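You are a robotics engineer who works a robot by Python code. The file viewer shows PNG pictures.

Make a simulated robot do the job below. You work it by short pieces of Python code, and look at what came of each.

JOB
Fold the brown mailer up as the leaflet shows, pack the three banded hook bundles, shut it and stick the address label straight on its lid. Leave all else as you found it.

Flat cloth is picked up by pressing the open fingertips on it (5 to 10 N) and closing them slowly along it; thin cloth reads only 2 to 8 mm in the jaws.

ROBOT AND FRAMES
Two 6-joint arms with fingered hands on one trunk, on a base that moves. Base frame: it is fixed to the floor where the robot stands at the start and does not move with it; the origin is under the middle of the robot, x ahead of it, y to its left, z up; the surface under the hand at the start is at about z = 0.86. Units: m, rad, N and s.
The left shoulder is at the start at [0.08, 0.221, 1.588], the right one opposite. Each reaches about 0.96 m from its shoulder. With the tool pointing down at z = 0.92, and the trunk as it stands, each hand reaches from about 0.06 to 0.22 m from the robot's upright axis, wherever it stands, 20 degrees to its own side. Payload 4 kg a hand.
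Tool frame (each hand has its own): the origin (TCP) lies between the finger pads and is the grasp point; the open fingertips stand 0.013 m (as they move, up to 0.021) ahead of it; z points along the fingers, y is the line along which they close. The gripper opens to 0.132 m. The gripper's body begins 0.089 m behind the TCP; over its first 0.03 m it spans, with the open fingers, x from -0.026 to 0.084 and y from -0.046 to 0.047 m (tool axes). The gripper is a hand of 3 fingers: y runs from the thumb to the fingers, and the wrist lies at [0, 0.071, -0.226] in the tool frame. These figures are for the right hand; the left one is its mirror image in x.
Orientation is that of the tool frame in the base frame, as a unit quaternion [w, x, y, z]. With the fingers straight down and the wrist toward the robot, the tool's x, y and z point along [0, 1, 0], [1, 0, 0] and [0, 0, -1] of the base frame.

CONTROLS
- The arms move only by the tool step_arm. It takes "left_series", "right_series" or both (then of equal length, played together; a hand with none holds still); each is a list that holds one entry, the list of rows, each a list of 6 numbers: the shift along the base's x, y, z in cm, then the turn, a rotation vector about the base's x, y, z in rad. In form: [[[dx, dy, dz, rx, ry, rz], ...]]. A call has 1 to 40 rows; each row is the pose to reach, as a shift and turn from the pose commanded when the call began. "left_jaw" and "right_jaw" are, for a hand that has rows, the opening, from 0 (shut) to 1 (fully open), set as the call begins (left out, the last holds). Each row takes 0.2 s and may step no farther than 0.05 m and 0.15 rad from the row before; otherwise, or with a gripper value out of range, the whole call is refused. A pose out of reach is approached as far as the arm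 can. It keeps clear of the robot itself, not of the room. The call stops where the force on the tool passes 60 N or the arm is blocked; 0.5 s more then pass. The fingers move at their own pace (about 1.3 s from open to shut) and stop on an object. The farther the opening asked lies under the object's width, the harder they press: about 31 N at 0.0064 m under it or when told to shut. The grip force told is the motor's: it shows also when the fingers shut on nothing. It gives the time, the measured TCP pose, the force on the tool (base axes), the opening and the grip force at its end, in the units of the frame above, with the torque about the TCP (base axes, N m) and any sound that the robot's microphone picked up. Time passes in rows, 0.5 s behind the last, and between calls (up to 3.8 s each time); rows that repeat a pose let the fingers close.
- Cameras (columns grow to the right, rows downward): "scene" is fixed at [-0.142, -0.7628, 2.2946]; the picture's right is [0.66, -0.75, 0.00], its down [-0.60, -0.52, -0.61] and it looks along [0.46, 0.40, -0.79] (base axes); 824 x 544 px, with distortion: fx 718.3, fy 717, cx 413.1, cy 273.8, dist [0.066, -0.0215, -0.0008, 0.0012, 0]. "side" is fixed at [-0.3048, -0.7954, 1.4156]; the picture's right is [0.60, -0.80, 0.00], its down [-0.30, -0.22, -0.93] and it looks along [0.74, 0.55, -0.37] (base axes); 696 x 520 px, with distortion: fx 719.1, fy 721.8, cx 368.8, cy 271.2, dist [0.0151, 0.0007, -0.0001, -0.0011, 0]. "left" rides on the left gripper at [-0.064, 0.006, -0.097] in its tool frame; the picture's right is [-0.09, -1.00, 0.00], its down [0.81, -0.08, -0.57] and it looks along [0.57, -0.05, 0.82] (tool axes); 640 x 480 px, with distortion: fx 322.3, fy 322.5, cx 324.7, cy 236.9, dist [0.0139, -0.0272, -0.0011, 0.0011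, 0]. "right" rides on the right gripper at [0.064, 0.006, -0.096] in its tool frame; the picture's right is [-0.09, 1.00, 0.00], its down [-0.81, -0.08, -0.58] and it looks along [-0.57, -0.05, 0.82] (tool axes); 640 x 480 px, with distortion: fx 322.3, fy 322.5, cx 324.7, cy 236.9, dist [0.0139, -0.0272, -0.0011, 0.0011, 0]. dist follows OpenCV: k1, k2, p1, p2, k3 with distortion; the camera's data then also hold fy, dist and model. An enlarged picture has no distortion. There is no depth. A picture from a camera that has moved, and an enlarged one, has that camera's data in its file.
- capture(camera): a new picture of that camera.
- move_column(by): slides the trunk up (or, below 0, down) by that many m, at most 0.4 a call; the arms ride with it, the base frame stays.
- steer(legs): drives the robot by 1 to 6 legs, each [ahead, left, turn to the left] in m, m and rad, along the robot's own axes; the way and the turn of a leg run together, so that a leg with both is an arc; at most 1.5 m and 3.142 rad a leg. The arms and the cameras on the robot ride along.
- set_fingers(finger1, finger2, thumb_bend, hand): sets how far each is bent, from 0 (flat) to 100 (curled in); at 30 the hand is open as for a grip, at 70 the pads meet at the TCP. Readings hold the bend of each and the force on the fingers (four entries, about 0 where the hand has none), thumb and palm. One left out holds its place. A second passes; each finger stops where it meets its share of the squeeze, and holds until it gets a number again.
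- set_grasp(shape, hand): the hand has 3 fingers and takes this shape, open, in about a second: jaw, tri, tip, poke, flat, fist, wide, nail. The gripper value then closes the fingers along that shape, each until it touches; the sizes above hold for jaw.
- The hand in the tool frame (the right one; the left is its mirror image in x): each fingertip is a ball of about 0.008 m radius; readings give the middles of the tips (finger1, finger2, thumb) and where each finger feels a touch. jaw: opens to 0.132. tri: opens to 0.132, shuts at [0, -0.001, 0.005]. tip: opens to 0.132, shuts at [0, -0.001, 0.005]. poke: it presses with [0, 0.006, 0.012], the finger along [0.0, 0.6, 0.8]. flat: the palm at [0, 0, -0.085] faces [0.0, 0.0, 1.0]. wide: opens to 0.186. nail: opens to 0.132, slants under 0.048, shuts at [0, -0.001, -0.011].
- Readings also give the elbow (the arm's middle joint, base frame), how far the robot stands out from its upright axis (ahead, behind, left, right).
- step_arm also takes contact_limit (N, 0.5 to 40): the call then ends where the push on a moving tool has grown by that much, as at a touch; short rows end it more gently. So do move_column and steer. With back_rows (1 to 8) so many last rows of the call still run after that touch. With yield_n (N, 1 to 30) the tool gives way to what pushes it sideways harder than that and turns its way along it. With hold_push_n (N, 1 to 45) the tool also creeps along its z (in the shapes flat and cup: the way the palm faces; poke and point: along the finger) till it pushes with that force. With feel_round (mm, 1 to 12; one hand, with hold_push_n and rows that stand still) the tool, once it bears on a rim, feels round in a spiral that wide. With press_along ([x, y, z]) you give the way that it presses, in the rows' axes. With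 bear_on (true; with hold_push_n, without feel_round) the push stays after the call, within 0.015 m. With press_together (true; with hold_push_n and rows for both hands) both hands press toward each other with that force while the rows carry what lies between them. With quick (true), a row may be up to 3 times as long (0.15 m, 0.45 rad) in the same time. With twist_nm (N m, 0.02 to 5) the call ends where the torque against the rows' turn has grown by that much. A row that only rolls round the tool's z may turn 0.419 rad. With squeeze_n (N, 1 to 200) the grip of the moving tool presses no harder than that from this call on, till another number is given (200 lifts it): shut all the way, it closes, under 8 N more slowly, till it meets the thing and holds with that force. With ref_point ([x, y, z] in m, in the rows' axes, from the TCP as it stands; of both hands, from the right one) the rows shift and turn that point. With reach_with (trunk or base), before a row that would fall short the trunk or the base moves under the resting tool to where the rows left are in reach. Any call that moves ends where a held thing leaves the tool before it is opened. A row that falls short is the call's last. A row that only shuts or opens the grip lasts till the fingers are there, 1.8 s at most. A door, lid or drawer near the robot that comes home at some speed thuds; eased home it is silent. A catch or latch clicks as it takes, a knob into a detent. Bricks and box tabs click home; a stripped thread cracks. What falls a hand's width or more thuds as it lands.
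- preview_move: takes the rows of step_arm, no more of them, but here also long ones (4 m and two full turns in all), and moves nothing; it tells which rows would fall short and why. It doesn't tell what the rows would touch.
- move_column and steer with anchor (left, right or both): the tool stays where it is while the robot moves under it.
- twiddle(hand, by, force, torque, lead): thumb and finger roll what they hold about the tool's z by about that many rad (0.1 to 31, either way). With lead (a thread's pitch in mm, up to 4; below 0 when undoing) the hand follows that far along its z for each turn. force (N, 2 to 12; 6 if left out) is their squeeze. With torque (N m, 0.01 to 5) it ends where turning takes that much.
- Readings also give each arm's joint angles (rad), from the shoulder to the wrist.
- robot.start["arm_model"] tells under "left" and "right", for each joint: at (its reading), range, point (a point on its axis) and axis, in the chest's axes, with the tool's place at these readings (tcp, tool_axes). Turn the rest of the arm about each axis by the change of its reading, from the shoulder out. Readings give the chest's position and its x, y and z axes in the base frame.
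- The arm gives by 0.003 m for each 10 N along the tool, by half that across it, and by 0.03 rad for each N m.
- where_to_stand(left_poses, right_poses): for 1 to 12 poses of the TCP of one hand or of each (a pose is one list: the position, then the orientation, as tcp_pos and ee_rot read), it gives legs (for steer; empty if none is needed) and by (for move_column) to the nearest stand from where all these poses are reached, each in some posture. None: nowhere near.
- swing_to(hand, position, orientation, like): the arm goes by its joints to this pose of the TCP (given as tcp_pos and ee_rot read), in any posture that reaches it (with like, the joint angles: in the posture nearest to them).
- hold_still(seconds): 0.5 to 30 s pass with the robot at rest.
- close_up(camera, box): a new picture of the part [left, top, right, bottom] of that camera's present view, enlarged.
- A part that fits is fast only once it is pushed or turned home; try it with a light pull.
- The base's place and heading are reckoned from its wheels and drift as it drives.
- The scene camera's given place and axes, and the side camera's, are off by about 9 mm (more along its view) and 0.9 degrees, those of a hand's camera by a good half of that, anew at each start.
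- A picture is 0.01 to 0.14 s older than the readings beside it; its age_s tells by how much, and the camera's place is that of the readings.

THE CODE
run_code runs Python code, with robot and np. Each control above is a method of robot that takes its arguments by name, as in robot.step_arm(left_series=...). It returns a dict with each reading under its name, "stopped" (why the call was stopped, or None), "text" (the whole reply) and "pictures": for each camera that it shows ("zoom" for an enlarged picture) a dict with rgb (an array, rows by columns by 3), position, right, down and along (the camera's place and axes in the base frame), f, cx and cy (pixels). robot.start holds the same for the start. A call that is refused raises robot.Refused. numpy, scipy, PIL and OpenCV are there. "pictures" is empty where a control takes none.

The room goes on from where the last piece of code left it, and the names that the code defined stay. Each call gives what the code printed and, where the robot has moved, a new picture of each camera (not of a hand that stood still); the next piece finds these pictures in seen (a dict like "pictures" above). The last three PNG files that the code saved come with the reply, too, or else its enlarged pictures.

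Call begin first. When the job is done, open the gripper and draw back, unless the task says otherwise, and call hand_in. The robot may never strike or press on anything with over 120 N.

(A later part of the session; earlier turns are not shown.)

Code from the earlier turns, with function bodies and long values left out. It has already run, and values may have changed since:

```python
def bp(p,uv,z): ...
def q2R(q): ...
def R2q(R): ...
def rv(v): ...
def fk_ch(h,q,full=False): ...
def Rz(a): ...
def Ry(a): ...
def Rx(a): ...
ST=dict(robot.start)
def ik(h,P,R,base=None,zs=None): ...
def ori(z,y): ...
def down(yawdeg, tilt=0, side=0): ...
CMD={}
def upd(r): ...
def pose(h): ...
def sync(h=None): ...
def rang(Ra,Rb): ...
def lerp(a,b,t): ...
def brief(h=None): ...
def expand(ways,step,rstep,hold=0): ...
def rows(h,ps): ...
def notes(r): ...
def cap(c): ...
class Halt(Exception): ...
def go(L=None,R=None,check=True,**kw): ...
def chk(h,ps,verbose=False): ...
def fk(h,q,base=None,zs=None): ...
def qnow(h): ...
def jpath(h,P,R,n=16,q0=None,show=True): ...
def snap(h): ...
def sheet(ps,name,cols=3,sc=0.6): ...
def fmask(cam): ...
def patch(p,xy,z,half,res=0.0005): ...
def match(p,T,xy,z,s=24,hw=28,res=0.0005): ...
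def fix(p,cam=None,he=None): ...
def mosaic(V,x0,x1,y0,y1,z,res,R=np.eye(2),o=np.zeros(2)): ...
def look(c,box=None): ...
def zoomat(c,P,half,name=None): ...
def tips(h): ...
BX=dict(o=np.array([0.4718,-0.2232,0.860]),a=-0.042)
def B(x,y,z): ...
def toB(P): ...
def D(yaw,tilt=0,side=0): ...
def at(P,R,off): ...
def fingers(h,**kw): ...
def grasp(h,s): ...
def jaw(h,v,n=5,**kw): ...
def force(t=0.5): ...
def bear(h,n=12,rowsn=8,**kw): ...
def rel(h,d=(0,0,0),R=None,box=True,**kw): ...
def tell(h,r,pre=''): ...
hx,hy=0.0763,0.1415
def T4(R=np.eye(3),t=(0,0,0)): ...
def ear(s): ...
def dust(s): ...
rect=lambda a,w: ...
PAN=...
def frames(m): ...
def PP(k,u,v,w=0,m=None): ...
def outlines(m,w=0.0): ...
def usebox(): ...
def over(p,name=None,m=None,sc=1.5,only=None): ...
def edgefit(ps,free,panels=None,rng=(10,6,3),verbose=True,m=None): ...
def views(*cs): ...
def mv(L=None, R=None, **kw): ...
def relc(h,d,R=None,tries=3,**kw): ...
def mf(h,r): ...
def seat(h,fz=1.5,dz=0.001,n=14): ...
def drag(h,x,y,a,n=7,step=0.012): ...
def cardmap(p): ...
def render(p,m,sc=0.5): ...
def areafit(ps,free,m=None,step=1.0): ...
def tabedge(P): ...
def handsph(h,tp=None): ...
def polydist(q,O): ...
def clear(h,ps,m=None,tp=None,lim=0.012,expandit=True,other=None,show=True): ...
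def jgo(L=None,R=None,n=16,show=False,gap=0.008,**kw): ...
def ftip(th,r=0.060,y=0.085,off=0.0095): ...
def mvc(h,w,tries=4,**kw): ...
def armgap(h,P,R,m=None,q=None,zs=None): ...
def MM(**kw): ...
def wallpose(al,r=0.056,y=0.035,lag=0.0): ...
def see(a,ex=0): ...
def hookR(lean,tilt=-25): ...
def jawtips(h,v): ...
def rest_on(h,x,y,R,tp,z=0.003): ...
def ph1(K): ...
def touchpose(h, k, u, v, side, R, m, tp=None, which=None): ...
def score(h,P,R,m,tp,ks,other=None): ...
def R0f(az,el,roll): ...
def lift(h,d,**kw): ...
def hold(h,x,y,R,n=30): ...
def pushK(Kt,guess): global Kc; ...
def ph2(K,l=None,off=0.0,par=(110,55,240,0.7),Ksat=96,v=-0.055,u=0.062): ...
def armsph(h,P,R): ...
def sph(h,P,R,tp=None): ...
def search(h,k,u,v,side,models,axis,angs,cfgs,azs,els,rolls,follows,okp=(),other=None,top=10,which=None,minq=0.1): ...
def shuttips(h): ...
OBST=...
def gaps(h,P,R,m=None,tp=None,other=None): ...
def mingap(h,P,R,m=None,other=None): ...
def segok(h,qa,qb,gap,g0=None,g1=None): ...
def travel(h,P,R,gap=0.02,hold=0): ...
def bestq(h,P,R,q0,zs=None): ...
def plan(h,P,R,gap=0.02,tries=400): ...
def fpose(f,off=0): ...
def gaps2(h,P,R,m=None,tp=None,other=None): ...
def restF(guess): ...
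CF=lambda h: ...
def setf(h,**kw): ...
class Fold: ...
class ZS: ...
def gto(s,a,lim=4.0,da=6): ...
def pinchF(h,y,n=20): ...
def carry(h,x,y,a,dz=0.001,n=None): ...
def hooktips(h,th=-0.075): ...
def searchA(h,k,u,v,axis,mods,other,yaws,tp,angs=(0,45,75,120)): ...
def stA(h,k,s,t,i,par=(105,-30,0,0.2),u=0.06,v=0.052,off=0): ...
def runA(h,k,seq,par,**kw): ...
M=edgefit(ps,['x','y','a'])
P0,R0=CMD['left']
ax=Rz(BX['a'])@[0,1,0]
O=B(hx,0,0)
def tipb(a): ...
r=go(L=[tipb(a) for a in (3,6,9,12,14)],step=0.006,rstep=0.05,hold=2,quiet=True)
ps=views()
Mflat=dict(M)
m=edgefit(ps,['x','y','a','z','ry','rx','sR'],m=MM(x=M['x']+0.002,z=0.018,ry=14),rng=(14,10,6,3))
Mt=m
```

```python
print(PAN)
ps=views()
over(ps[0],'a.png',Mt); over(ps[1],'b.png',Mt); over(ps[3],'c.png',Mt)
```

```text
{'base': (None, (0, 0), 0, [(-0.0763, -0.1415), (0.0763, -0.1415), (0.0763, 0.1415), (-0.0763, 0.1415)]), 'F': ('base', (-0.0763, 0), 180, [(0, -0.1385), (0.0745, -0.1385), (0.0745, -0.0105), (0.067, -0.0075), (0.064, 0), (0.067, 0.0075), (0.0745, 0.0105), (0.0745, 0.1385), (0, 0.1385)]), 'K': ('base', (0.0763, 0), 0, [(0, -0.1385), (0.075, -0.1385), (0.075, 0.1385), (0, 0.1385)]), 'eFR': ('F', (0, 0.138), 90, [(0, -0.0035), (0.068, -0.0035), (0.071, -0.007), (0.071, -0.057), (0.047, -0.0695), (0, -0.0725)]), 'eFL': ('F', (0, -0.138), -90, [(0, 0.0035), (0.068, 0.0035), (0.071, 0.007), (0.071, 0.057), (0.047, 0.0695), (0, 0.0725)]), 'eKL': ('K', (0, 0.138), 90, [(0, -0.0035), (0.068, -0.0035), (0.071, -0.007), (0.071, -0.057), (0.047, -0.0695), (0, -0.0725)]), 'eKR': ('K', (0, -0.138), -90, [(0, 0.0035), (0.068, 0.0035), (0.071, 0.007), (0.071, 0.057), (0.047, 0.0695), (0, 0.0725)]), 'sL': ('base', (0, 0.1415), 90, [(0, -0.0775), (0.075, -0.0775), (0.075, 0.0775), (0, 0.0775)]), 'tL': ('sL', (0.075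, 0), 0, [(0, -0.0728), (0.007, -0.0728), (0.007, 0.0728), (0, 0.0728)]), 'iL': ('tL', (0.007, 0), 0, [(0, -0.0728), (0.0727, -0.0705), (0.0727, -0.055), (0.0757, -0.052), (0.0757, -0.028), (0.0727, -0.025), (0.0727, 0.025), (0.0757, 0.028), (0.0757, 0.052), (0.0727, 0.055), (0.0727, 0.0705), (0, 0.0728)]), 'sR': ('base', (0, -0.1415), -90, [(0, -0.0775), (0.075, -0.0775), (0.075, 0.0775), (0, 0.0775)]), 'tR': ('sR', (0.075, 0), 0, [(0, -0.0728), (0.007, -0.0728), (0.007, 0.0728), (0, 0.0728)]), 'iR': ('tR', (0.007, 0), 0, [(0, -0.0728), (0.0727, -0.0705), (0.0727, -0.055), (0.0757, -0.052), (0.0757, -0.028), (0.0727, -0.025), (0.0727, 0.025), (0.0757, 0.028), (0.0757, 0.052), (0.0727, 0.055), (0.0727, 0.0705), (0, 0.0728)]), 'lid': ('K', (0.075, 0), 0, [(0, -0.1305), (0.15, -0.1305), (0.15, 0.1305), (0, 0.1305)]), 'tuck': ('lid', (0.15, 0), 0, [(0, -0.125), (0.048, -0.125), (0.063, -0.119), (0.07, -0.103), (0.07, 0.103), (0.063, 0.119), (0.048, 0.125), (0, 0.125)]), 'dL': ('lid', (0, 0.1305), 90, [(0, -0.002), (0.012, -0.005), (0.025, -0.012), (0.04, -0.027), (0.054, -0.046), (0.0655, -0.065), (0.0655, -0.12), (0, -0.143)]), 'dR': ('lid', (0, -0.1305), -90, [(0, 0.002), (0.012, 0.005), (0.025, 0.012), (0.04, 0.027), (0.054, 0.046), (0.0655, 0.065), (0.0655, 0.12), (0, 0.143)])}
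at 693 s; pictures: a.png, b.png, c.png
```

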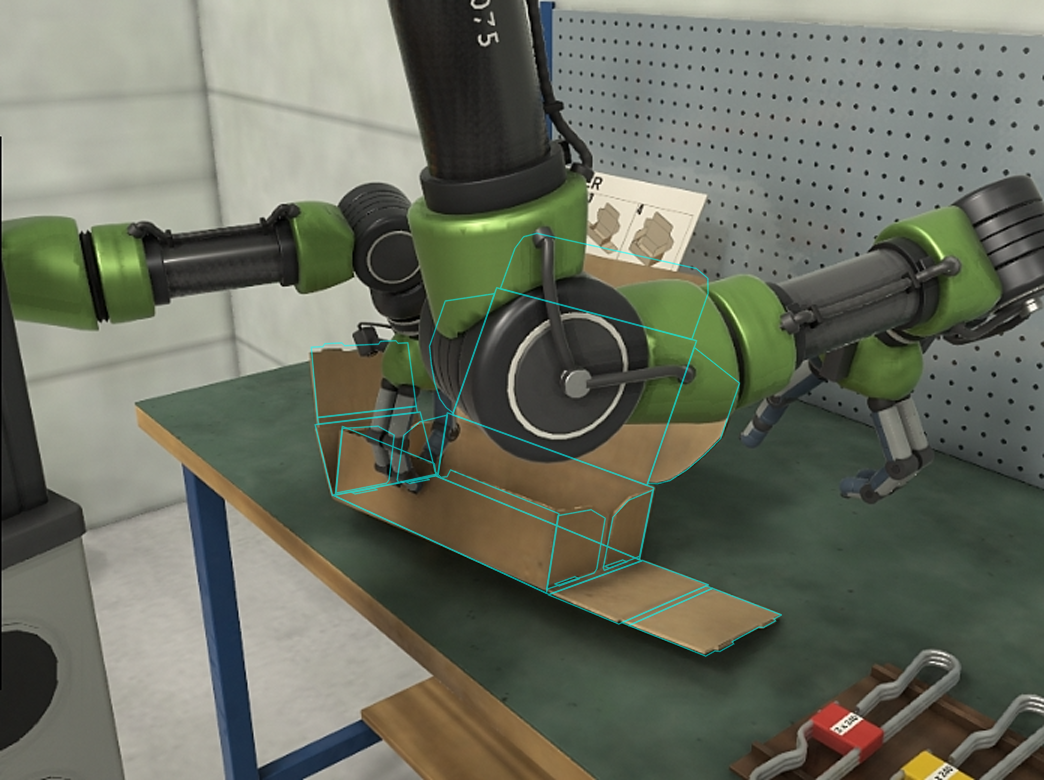

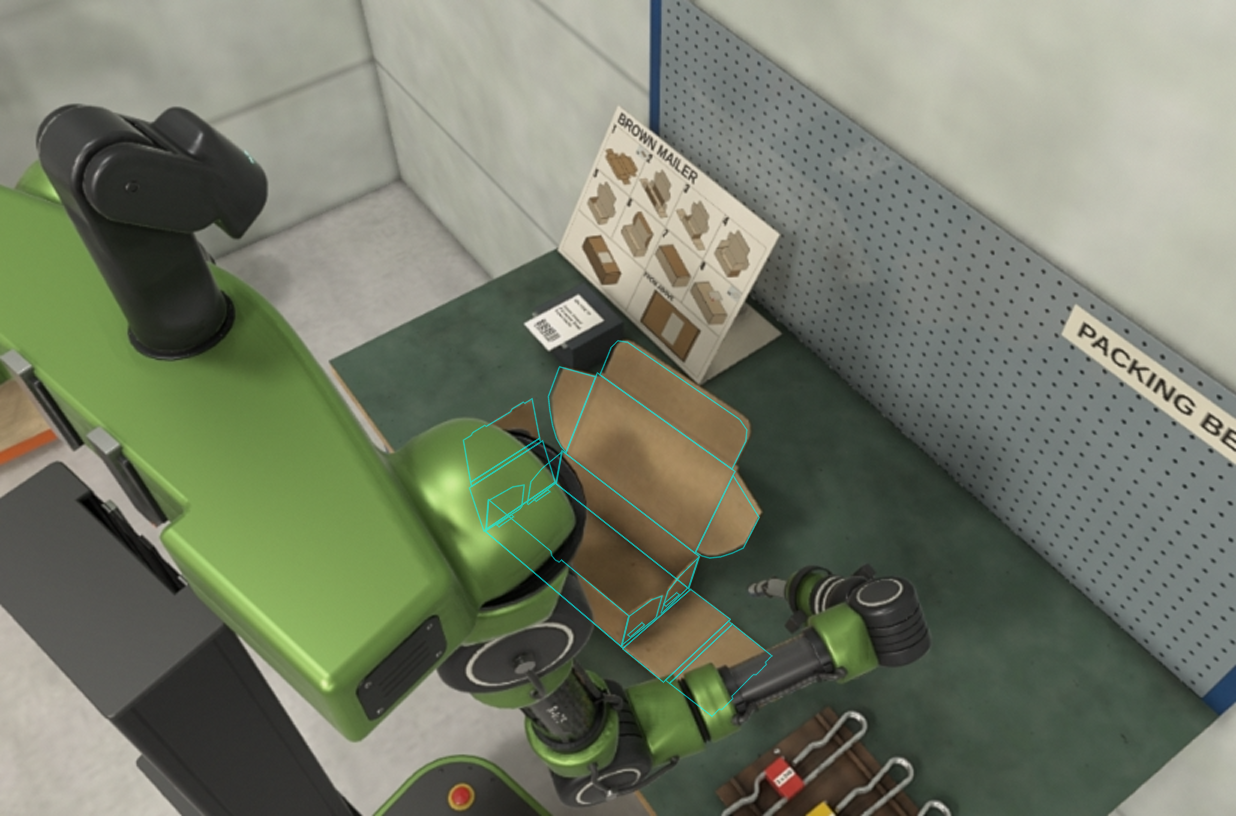

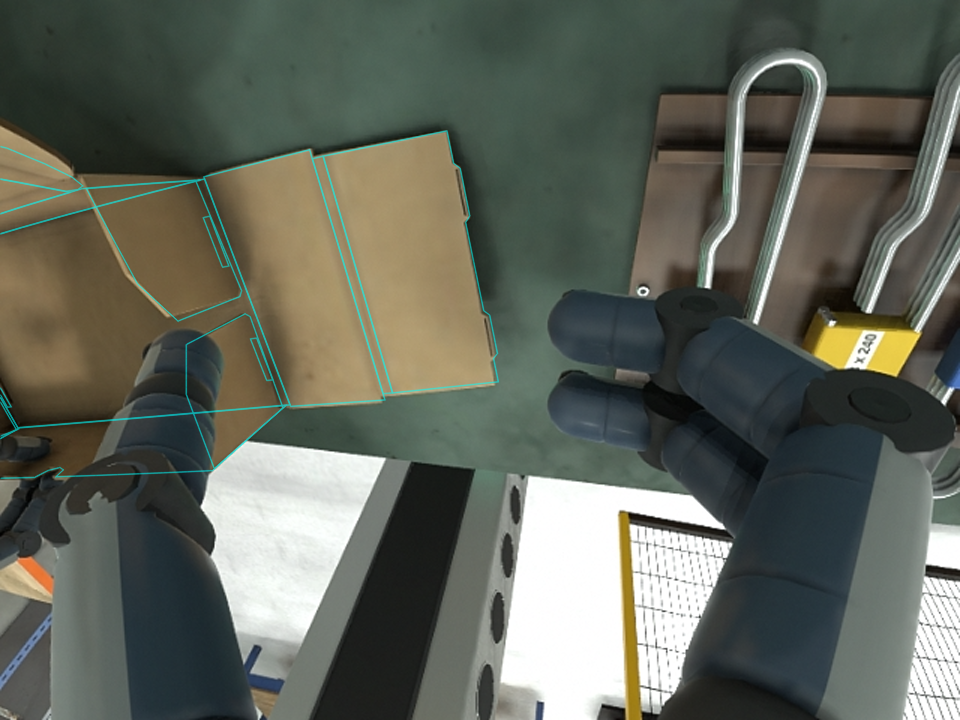

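```python
print(ST['right_fingertips'], BX)
M.update(Mt)
for v in (-0.07,-0.045,-0.02,0): print(v,PP('iR',0.0727,v),PP('iR',0.055,v))
print(OBST)
tp=np.array(ST['right_fingertips'])
for yaw in (-90,-100,-110):
  for tilt in (-10,-20,-30):
    R=D(yaw,tilt)
    c=PP('iR',0.055,-0.04); 
    P,_=at([c[0],c[1],0.876],R,tp[:2].mean(0))
    Pout=P+R@np.array([0,1,0])*0; Pout=P+np.array([0,-0.035,0])
    g=gaps('right',P,R); g2=gaps('right',Pout,R)
    s=ik('right',P,R)
    print(yaw,tilt,{k:(round(d*1e3),n) for k,(d,n) in g.items() if d<0.015},{k:(round(d*1e3),n) for k,(d,n) in g2.items() if d<0.015},[round(m,2) for m,_ in s])
```

```text
[[0.0122, 0.0276, -0.0106], [-0.0124, 0.0266, -0.0112], [-0.0001, -0.0746, 0.0032]] {'o': array([ 0.425, -0.165,  0.86 ]), 'a': np.float64(-0.017453292519943295)}
-0.07 [ 0.3526 -0.4612  0.899 ] [ 0.353  -0.4435  0.8987]
-0.045 [ 0.377  -0.4617  0.8932] [ 0.3773 -0.444   0.893 ]
-0.02 [ 0.4013 -0.4622  0.8874] [ 0.4016 -0.4445  0.8872]
0 [ 0.4207 -0.4627  0.8828] [ 0.4211 -0.445   0.8826]
{'tray': ((0.345, -0.69), (0.14, 0.16), 0.915), 'disp': ((0.75, 0.13), (0.08, 0.06), 0.94), 'leaf': ((0.93, 0.09), (0.075, 0.2), 1.22), 'peg': ((1.14, -0.25), (0.15, 0.8), 1.8)}
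-90 -10 {'sR': (-8, np.str_('th_d')), 'iR': (-2, np.str_('f1_m')), 'table': (8, np.str_('f1_d'))} {'sR': (-8, np.str_('th_d')), 'tR': (-7, np.str_('th_d')), 'iR': (-2, np.str_('th_d')), 'table': (8, np.str_('f1_d')), 'tray': (-1, np.str_('f2_p'))} [0.38, 0.38]
-90 -20 {'sR': (-3, np.str_('th_d')), 'iR': (1, np.str_('f1_m')), 'table': (5, np.str_('f1_m'))} {'sR': (-3, np.str_('th_d')), 'tR': (-2, np.str_('th_d')), 'iR': (3, np.str_('th_d')), 'table': (5, np.str_('f1_m')), 'tray': (-5, np.str_('f2_p'))} [0.27, 0.27]
-90 -30 {'sR': (14, np.str_('th_d')), 'iR': (4, np.str_('f1_d')), 'table': (1, np.str_('f1_m'))} {'sR': (14, np.str_('th_d')), 'tR': (14, np.str_('th_d')), 'iR': (11, np.str_('f1_d')), 'table': (1, np.str_('f1_m')), 'tray': (-7, np.str_('f2_p'))} [0.16, 0.16]
-100 -10 {'sR': (-8, np.str_('th_d')), 'iR': (0, np.str_('f1_m')), 'table': (8, np.str_('f1_d'))} {'sR': (-8, np.str_('th_d')), 'tR': (-7, np.str_('th_d')), 'iR': (-1, np.str_('th_d')), 'table': (8, np.str_('f1_d')), 'tray': (1, np.str_('f2_p'))} [0.5, 0.5]
-100 -20 {'sR': (1, np.str_('th_d')), 'iR': (3, np.str_('f1_m')), 'table': (5, np.str_('f1_m'))} {'sR': (1, np.str_('th_d')), 'tR': (1, np.str_('th_d')), 'iR': (5, np.str_('th_d')), 'table': (5, np.str_('f1_m')), 'tray': (-4, np.str_('f2_p'))} [0.39, 0.39]
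-100 -30 {'iR': (4, np.str_('f1_d')), 'table': (1, np.str_('f1_m'))} {'iR': (12, np.str_('f2_d')), 'table': (1, np.str_('f1_m')), 'tray': (-6, np.str_('f2_p'))} [0.27, 0.27]
-110 -10 {'sR': (-7, np.str_('th_d')), 'iR': (-1, np.str_('f2_m')), 'table': (8, np.str_('f1_d'))} {'sR': (-7, np.str_('th_d')), 'tR': (-8, np.str_('th_d')), 'iR': (-4, np.str_('th_d')), 'table': (8, np.str_('f1_d')), 'tray': (0, np.str_('f1_p'))} [0.63, 0.62]
-110 -20 {'sR': (5, np.str_('th_d')), 'iR': (4, np.str_('f1_d')), 'table': (5, np.str_('f1_m'))} {'sR': (5, np.str_('th_d')), 'tR': (5, np.str_('th_d')), 'iR': (6, np.str_('th_d')), 'table': (5, np.str_('f1_m')), 'tray': (-5, np.str_('f1_p'))} [0.52, 0.52]
-110 -30 {'iR': (4, np.str_('f1_d')), 'table': (1, np.str_('f1_m'))} {'iR': (11, np.str_('f2_d')), 'table': (1, np.str_('f1_m')), 'tray': (-7, np.str_('f1_p'))} [0.4, 0.4]
at 693 s; pictures: none, as the robot has not moved
```

```python
tp=setf('right',thumb_bend=14)
for yaw in (-100,-110):
  for tilt in (-15,-20,-25):
    R=D(yaw,tilt)
    c=PP('iR',0.058,-0.047); 
    P,_=at([c[0],c[1],0.8775],R,tp[:2].mean(0))
    Pout=P+np.array([0,-0.032,0])
    g=gaps('right',P,R); g2=gaps('right',Pout,R); g3=gaps('right',Pout+[0,0,0.025],R)
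    s=ik('right',P,R)
    f=lambda g:{k:(round(d*1e3),str(n)) for k,(d,n) in g.items() if d<0.015}
    print(yaw,tilt,f(g),f(g2),f(g3),[round(m,2) for m,_ in s])
p=look('right')
print(bp(p,(660/1.5,95/1.5),0.872),bp(p,(615/1.5,382/1.5),0.872), bp(p,(735/1.5,110/1.5),0.905), bp(p,(707/1.5,260/1.5),0.905))
```

```text
right [[0.0122, 0.0276, -0.0106], [-0.0124, 0.0266, -0.0112], [0.0003, -0.0919, -0.005]] [62.0, 62.0, 19.0]
-100 -15 {'sR': (5, 'th_d'), 'iR': (4, 'f1_d'), 'table': (9, 'f1_m')} {'sR': (5, 'th_d'), 'tR': (13, 'th_d'), 'iR': (12, 'f2_d'), 'table': (9, 'f1_m'), 'tray': (-3, 'f2_p')} {'iR': (7, 'f2_d'), 'tray': (3, 'f2_p')} [0.43, 0.43]
-100 -20 {'iR': (4, 'f1_d'), 'table': (7, 'f1_m')} {'sR': (15, 'th_d'), 'iR': (12, 'f2_d'), 'table': (7, 'f1_m'), 'tray': (-5, 'f2_p')} {'iR': (7, 'f2_d'), 'tray': (-1, 'f2_p')} [0.37, 0.37]
-100 -25 {'iR': (4, 'f1_d'), 'table': (5, 'f1_m')} {'iR': (12, 'f2_d'), 'table': (5, 'f1_m'), 'tray': (-7, 'f2_p')} {'iR': (7, 'f2_d'), 'tray': (-5, 'f2_p')} [0.31, 0.31]
-110 -15 {'sR': (10, 'th_d'), 'iR': (4, 'f1_d'), 'table': (9, 'f1_m')} {'sR': (10, 'th_d'), 'tR': (14, 'th_d'), 'iR': (11, 'f2_d'), 'table': (9, 'f1_m'), 'tray': (-4, 'f1_p')} {'iR': (5, 'f2_d'), 'tray': (2, 'f1_p')} [0.56, 0.56]
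-110 -20 {'iR': (4, 'f1_d'), 'table': (7, 'f1_m')} {'iR': (11, 'f2_d'), 'table': (7, 'f1_m'), 'tray': (-6, 'f1_p')} {'iR': (5, 'f2_d'), 'tray': (-2, 'f1_p')} [0.5, 0.5]
-110 -25 {'iR': (4, 'f1_d'), 'table': (5, 'f1_m')} {'iR': (11, 'f2_d'), 'table': (5, 'f1_m'), 'tray': (-8, 'f1_p')} {'iR': (5, 'f2_d'), 'tray': (-6, 'f1_p')} [0.44, 0.44]
[[ 0.4813 -0.5655  0.872 ]] [[ 0.321  -0.5279  0.872 ]] [[ 0.4753 -0.5891  0.905 ]] [[ 0.4141 -0.5783  0.905 ]]
at 695 s; pictures: scene, right, side
```

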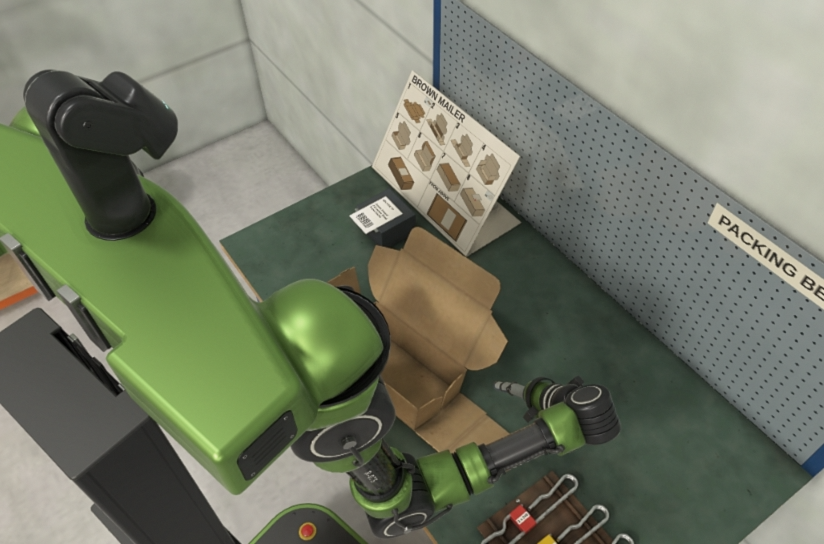

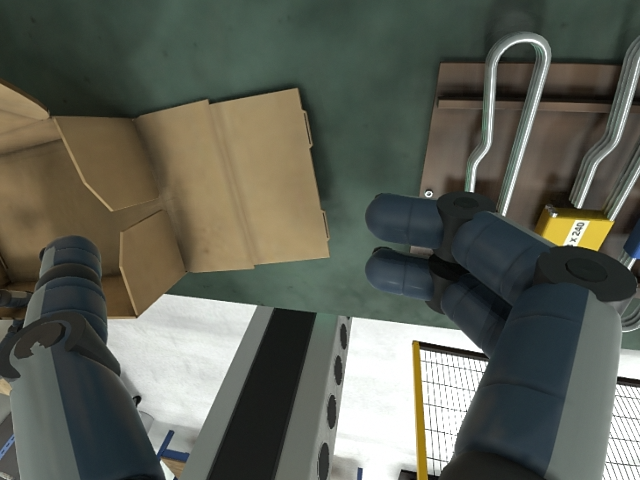

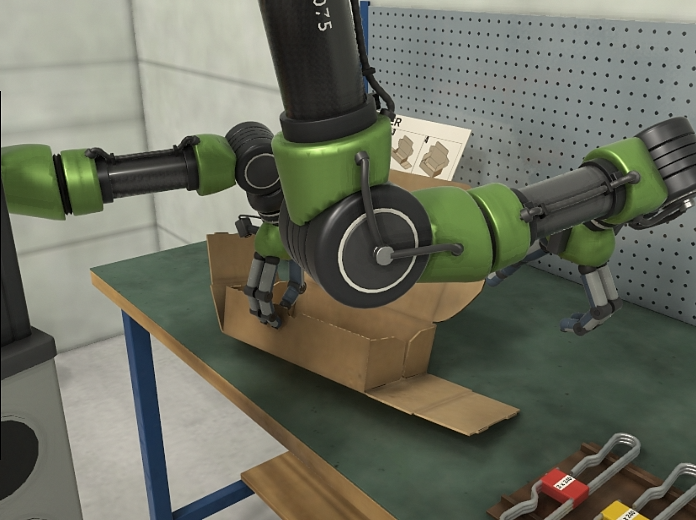

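```python
R=D(-105,-17)
c=PP('iR',0.058,-0.047)
Ph,_=at([c[0],c[1],0.8775],R,tp[:2].mean(0))
Pout=Ph+np.array([0,-0.031,0])
C,r,N=sph('right',Pout,R,None); i=(C[:,1]-r).argmin()
low=C[:,2]-r<0.925
print('rightmost low part', (C[low,1]-r[low]).min())
w=[(Pout+[0,0,0.07],R)]
clear('right',w); 
go(R=w,step=0.03,quiet=True)
r=go(R=[(Pout,R)],step=0.01,contact_limit=3,quiet=True); print(r['stopped']); brief('right'); print(tips('right'))
zoomat('side',Ph,0.12,'a.png');
```

```text
rightmost low part -0.5356121622954576
right gaps: clear
None
R p [ 0.3837 -0.4524  0.8723] z [ 0.08  0.29 -0.95] y [-0.26 -0.92 -0.3 ] F [0.6, -0.5, 0.0] op 0.1048 fing [0.0, 0.1, 0.0, 0.0, 0.1, 0.0]
[[ 0.3873 -0.4841  0.8741]
 [ 0.3638 -0.4766  0.875 ]
 [ 0.4078 -0.3697  0.9046]]
at 699 s; pictures: scene, right, side, a.png
```

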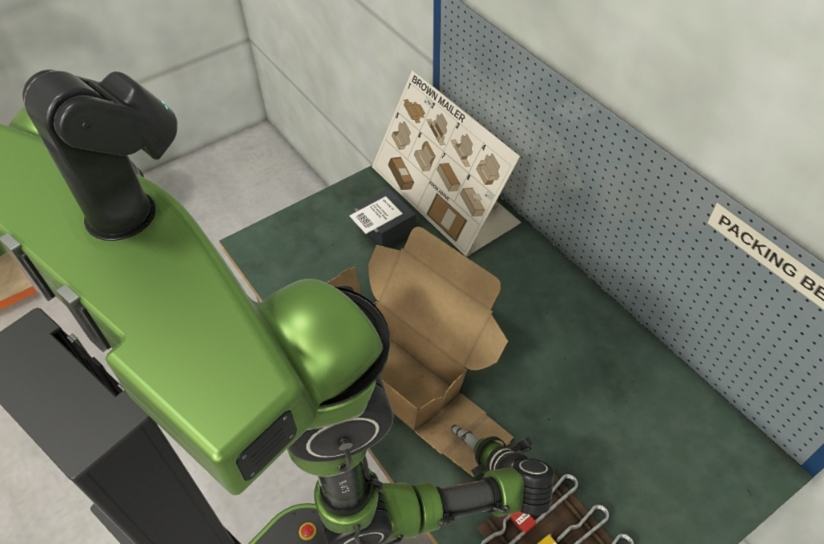

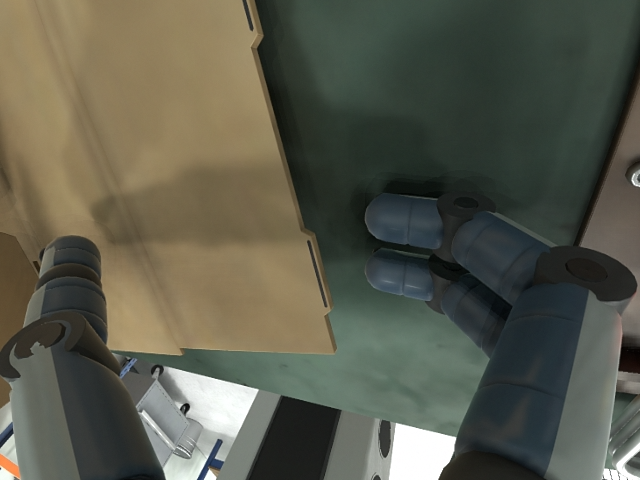

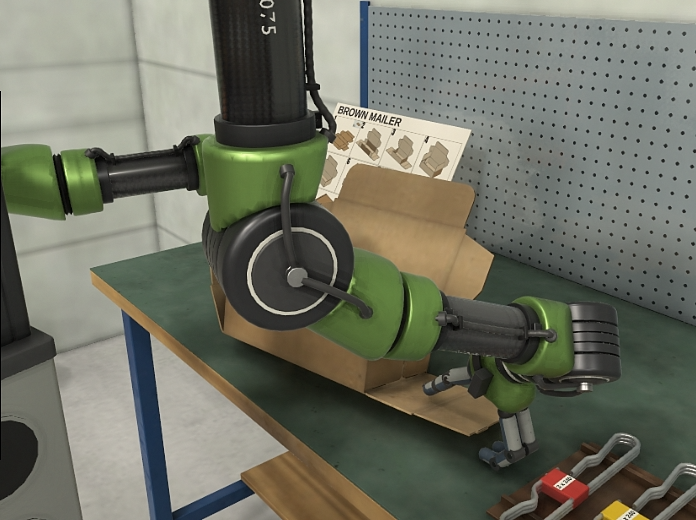

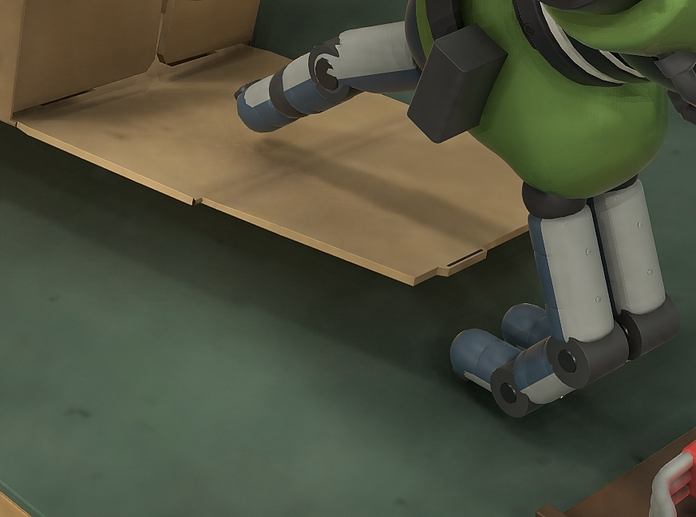

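```python
r=go(R=[(Ph+[0,0.004,0.001],R)],step=0.01,contact_limit=3,quiet=True); print(r['stopped']); brief('right'); print(tips('right'))
if not r['stopped']:
    r=mvc('left',[tipb(a) for a in (11,8,5,2,0)],step=0.006,rstep=0.05,hold=2); print(r['stopped']); brief()
zoomat('side',Ph,0.12,'a.png');
```

```text
None
R p [ 0.3832 -0.417   0.8721] z [ 0.08  0.29 -0.95] y [-0.26 -0.92 -0.3 ] F [0.4, -0.6, 0.5] op 0.1048 fing [0.0, 0.1, 0.0, 0.1, 0.1, 0.0]
[[ 0.3868 -0.4487  0.8739]
 [ 0.3633 -0.4412  0.8748]
 [ 0.4073 -0.3343  0.9044]]
None
L p [ 0.3466 -0.1305  0.9201] z [ 0.03  0.01 -1.  ] y [-1.    0.02 -0.03] F [-0.3, 0.0, 0.5] op 0.0 fing [9.1, 8.5, 0.0, 0.0, 18.1, 0.0]
R p [ 0.383  -0.4168  0.872 ] z [ 0.08  0.29 -0.95] y [-0.26 -0.92 -0.3 ] F [-0.3, -0.6, -0.6] op 0.1049 fing [0.0, 0.5, 0.1, 0.1, 0.1, 0.0]
at 704 s; pictures: scene, right, left, side, a.png
```

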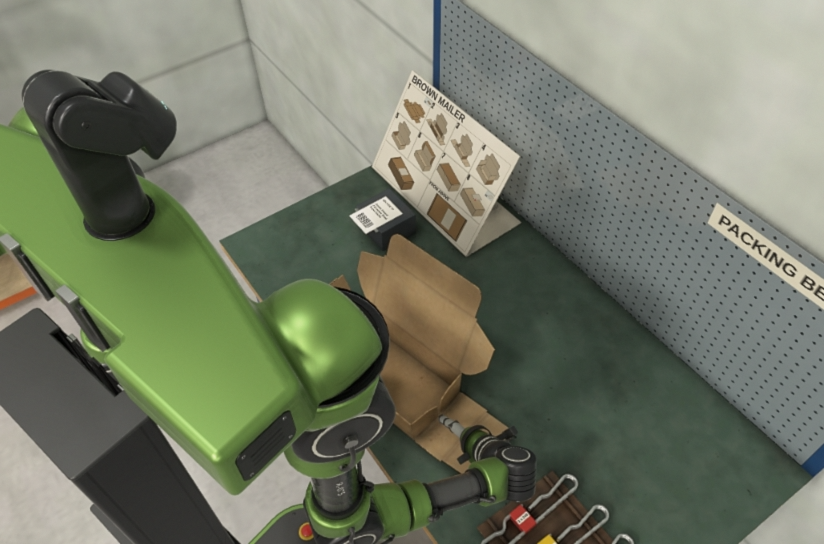

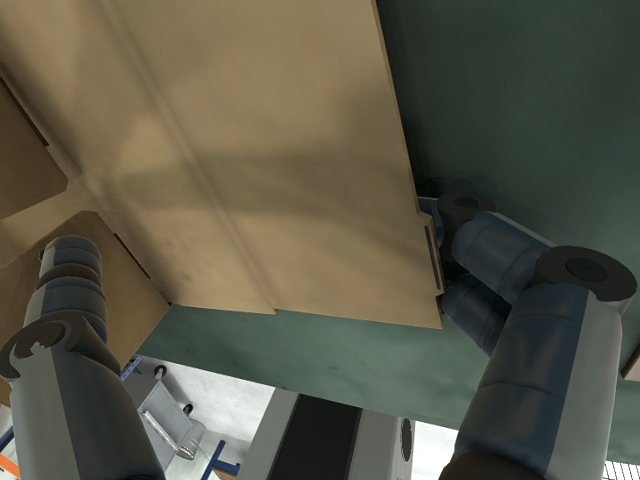

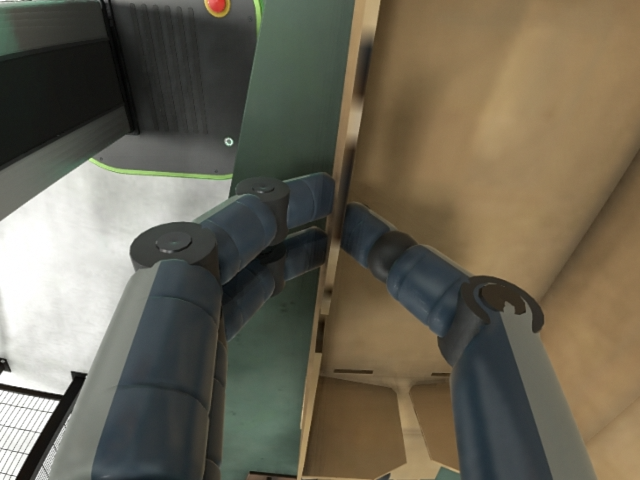

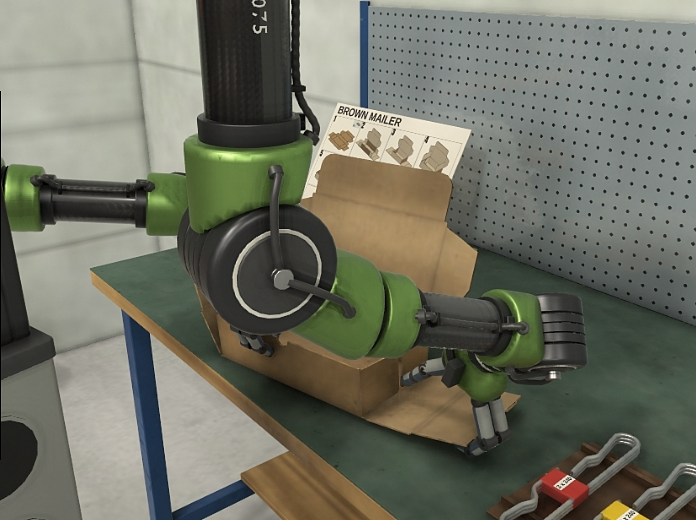

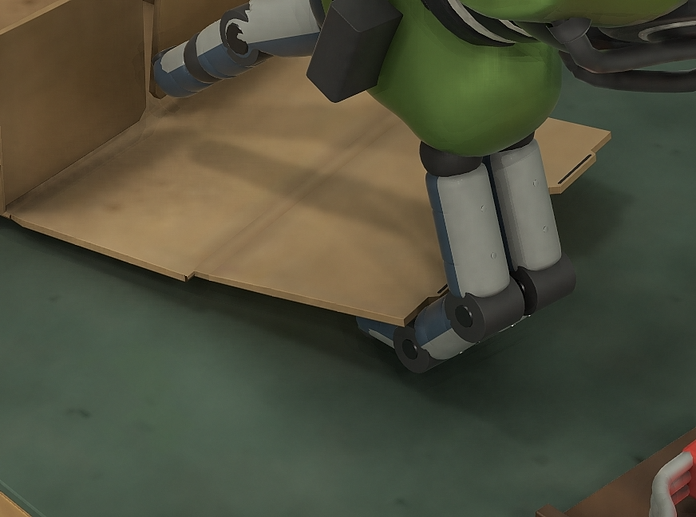

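```python
jaw('left',0.35,6,squeeze_n=200)
r=relc('left',[0,0,0.06],step=0.015); print(r['stopped'])
M.update(Mflat); M.update(x=0.4255,y=-0.1666,a=-1.6,sR=4,tR=3,iR=3)
ps=views()
m=edgefit(ps,['x','y','a','rx','sR','iR'])
over(ps[0],'a.png',m); over(ps[2],'b.png',m); over(ps[3],'c.png',m)
```

```text
None
{'x': 0.4276, 'y': -0.1682, 'a': -2.5, 'rx': -1.0, 'sR': 8.5, 'iR': -4.9} n [137, 104, 59, 37] med 0.81
at 707 s; pictures: scene, left, side, a.png, b.png, c.png
```

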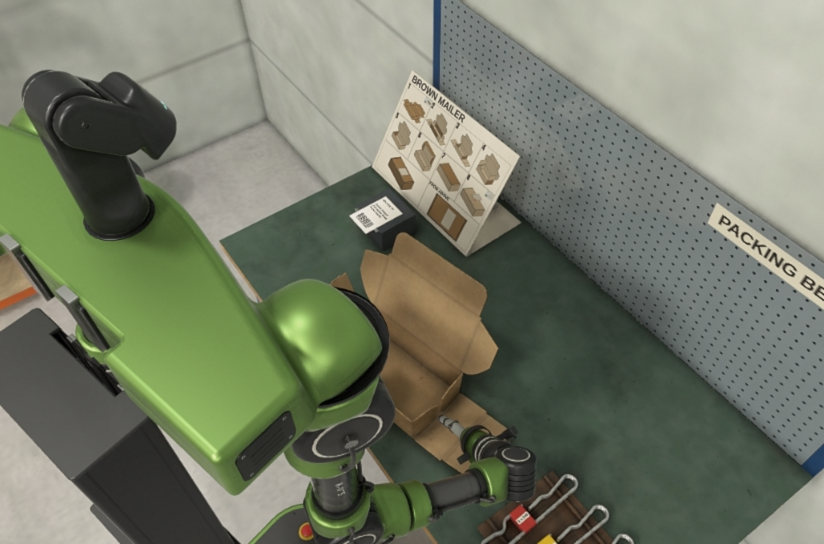

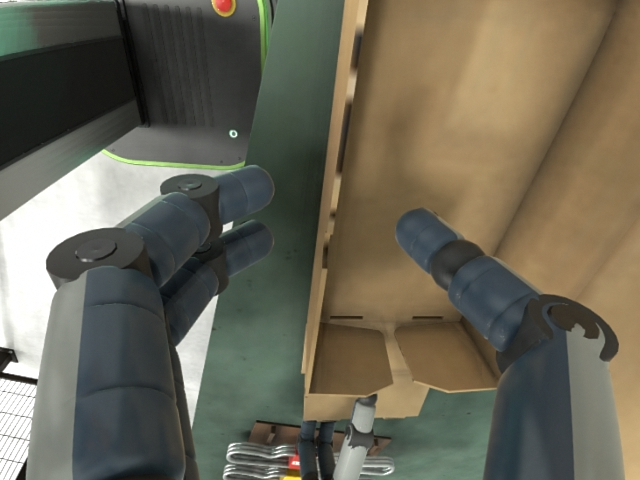

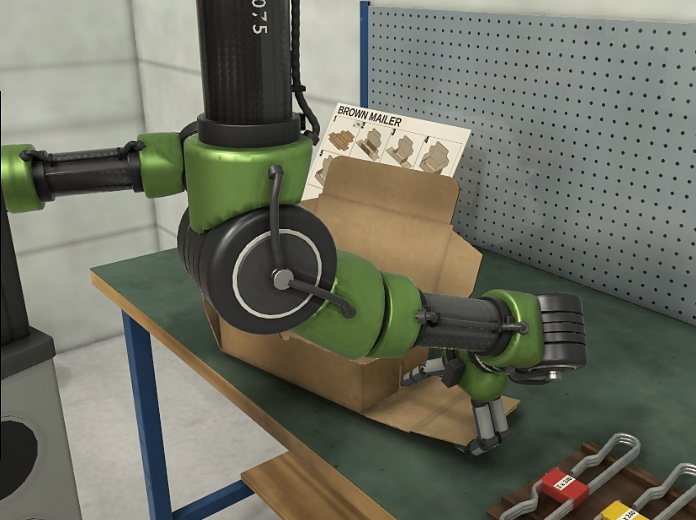

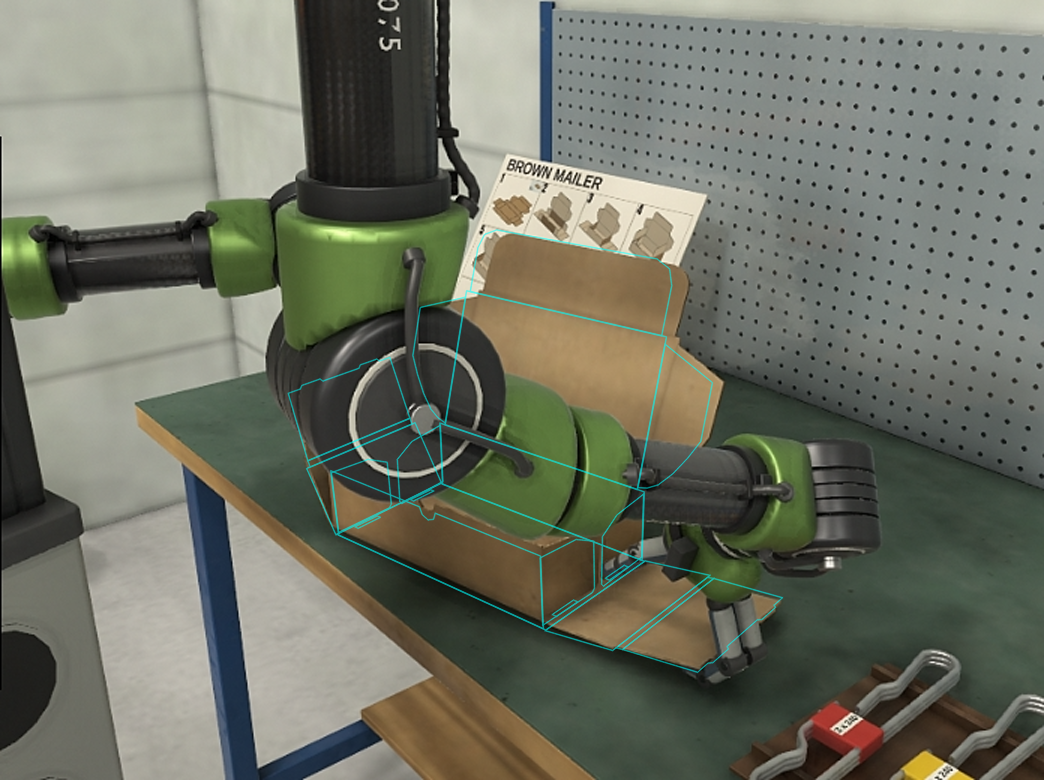

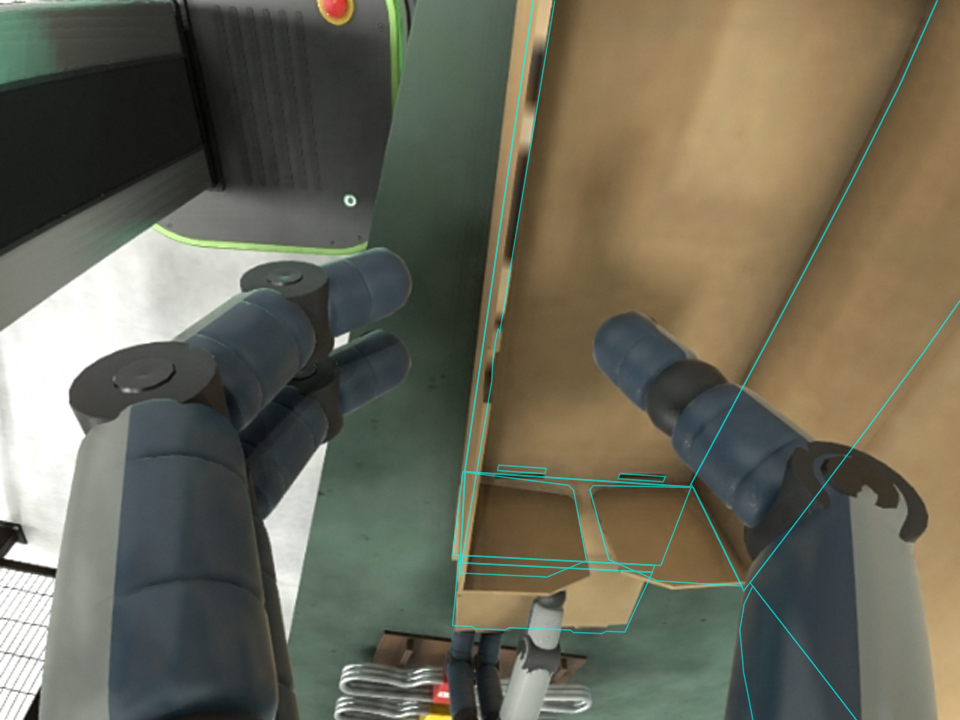

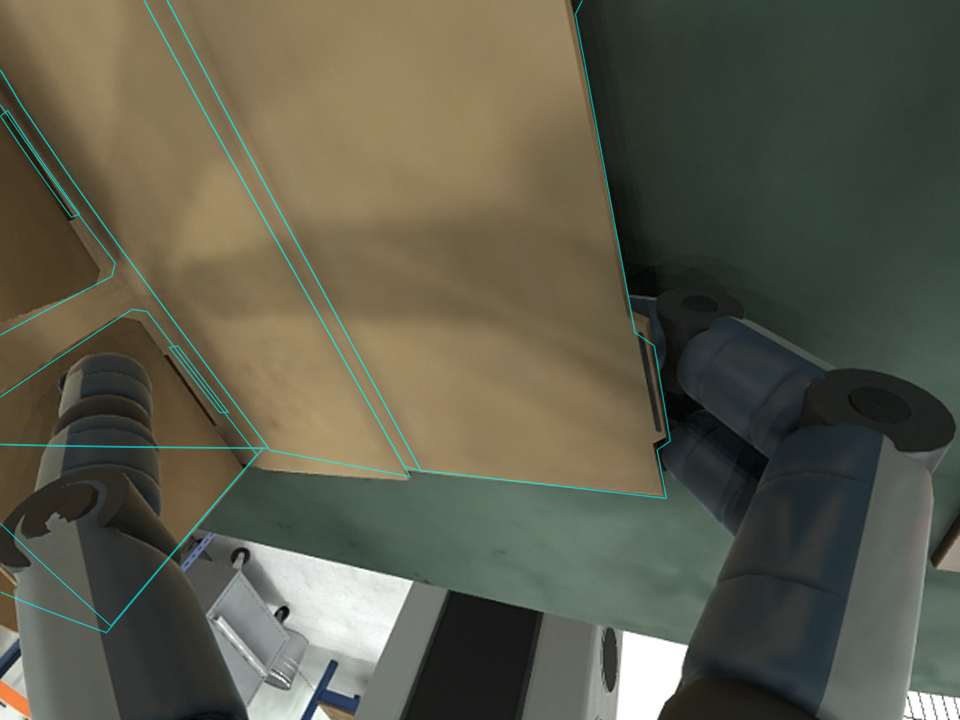

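```python
M.update(x=0.427,y=-0.167,a=-2.2,sR=6,tR=2,iR=2); usebox()
jaw('left',0.5,4)
Ph,Rh=rest_on('left',0,0.075,D(-140),None)
print(clear('left',[(Ph+[0,0,0.09],Rh),(Ph+[0,0,0.012],Rh)]))
travel('left',Ph+[0,0,0.085],Rh,gap=0.008)
hold('left',0,0.075,Rh,28)
ps=views()
m=edgefit(ps,['x','y','a','sR','iR'])
over(ps[0],'a.png',m); over(ps[2],'b.png',m); over(ps[3],'c.png',m)
```

```text
left gaps: base 12mm(f1_d@21/22), F 12mm(f1_p@21/22), eKL 12mm(th_p@21/22)
0.011527390925554357
holding [-3.7, 4.7, 28.8] [9.7, 12.6, 0.0, 0.0, 6.5, 0.0]
{'x': 0.4265, 'y': -0.1688, 'a': -2.0, 'sR': 7.3, 'iR': 5.2} n [158, 141, 10, 57] med 0.94
at 716 s; pictures: scene, left, side, a.png, b.png, c.png
```

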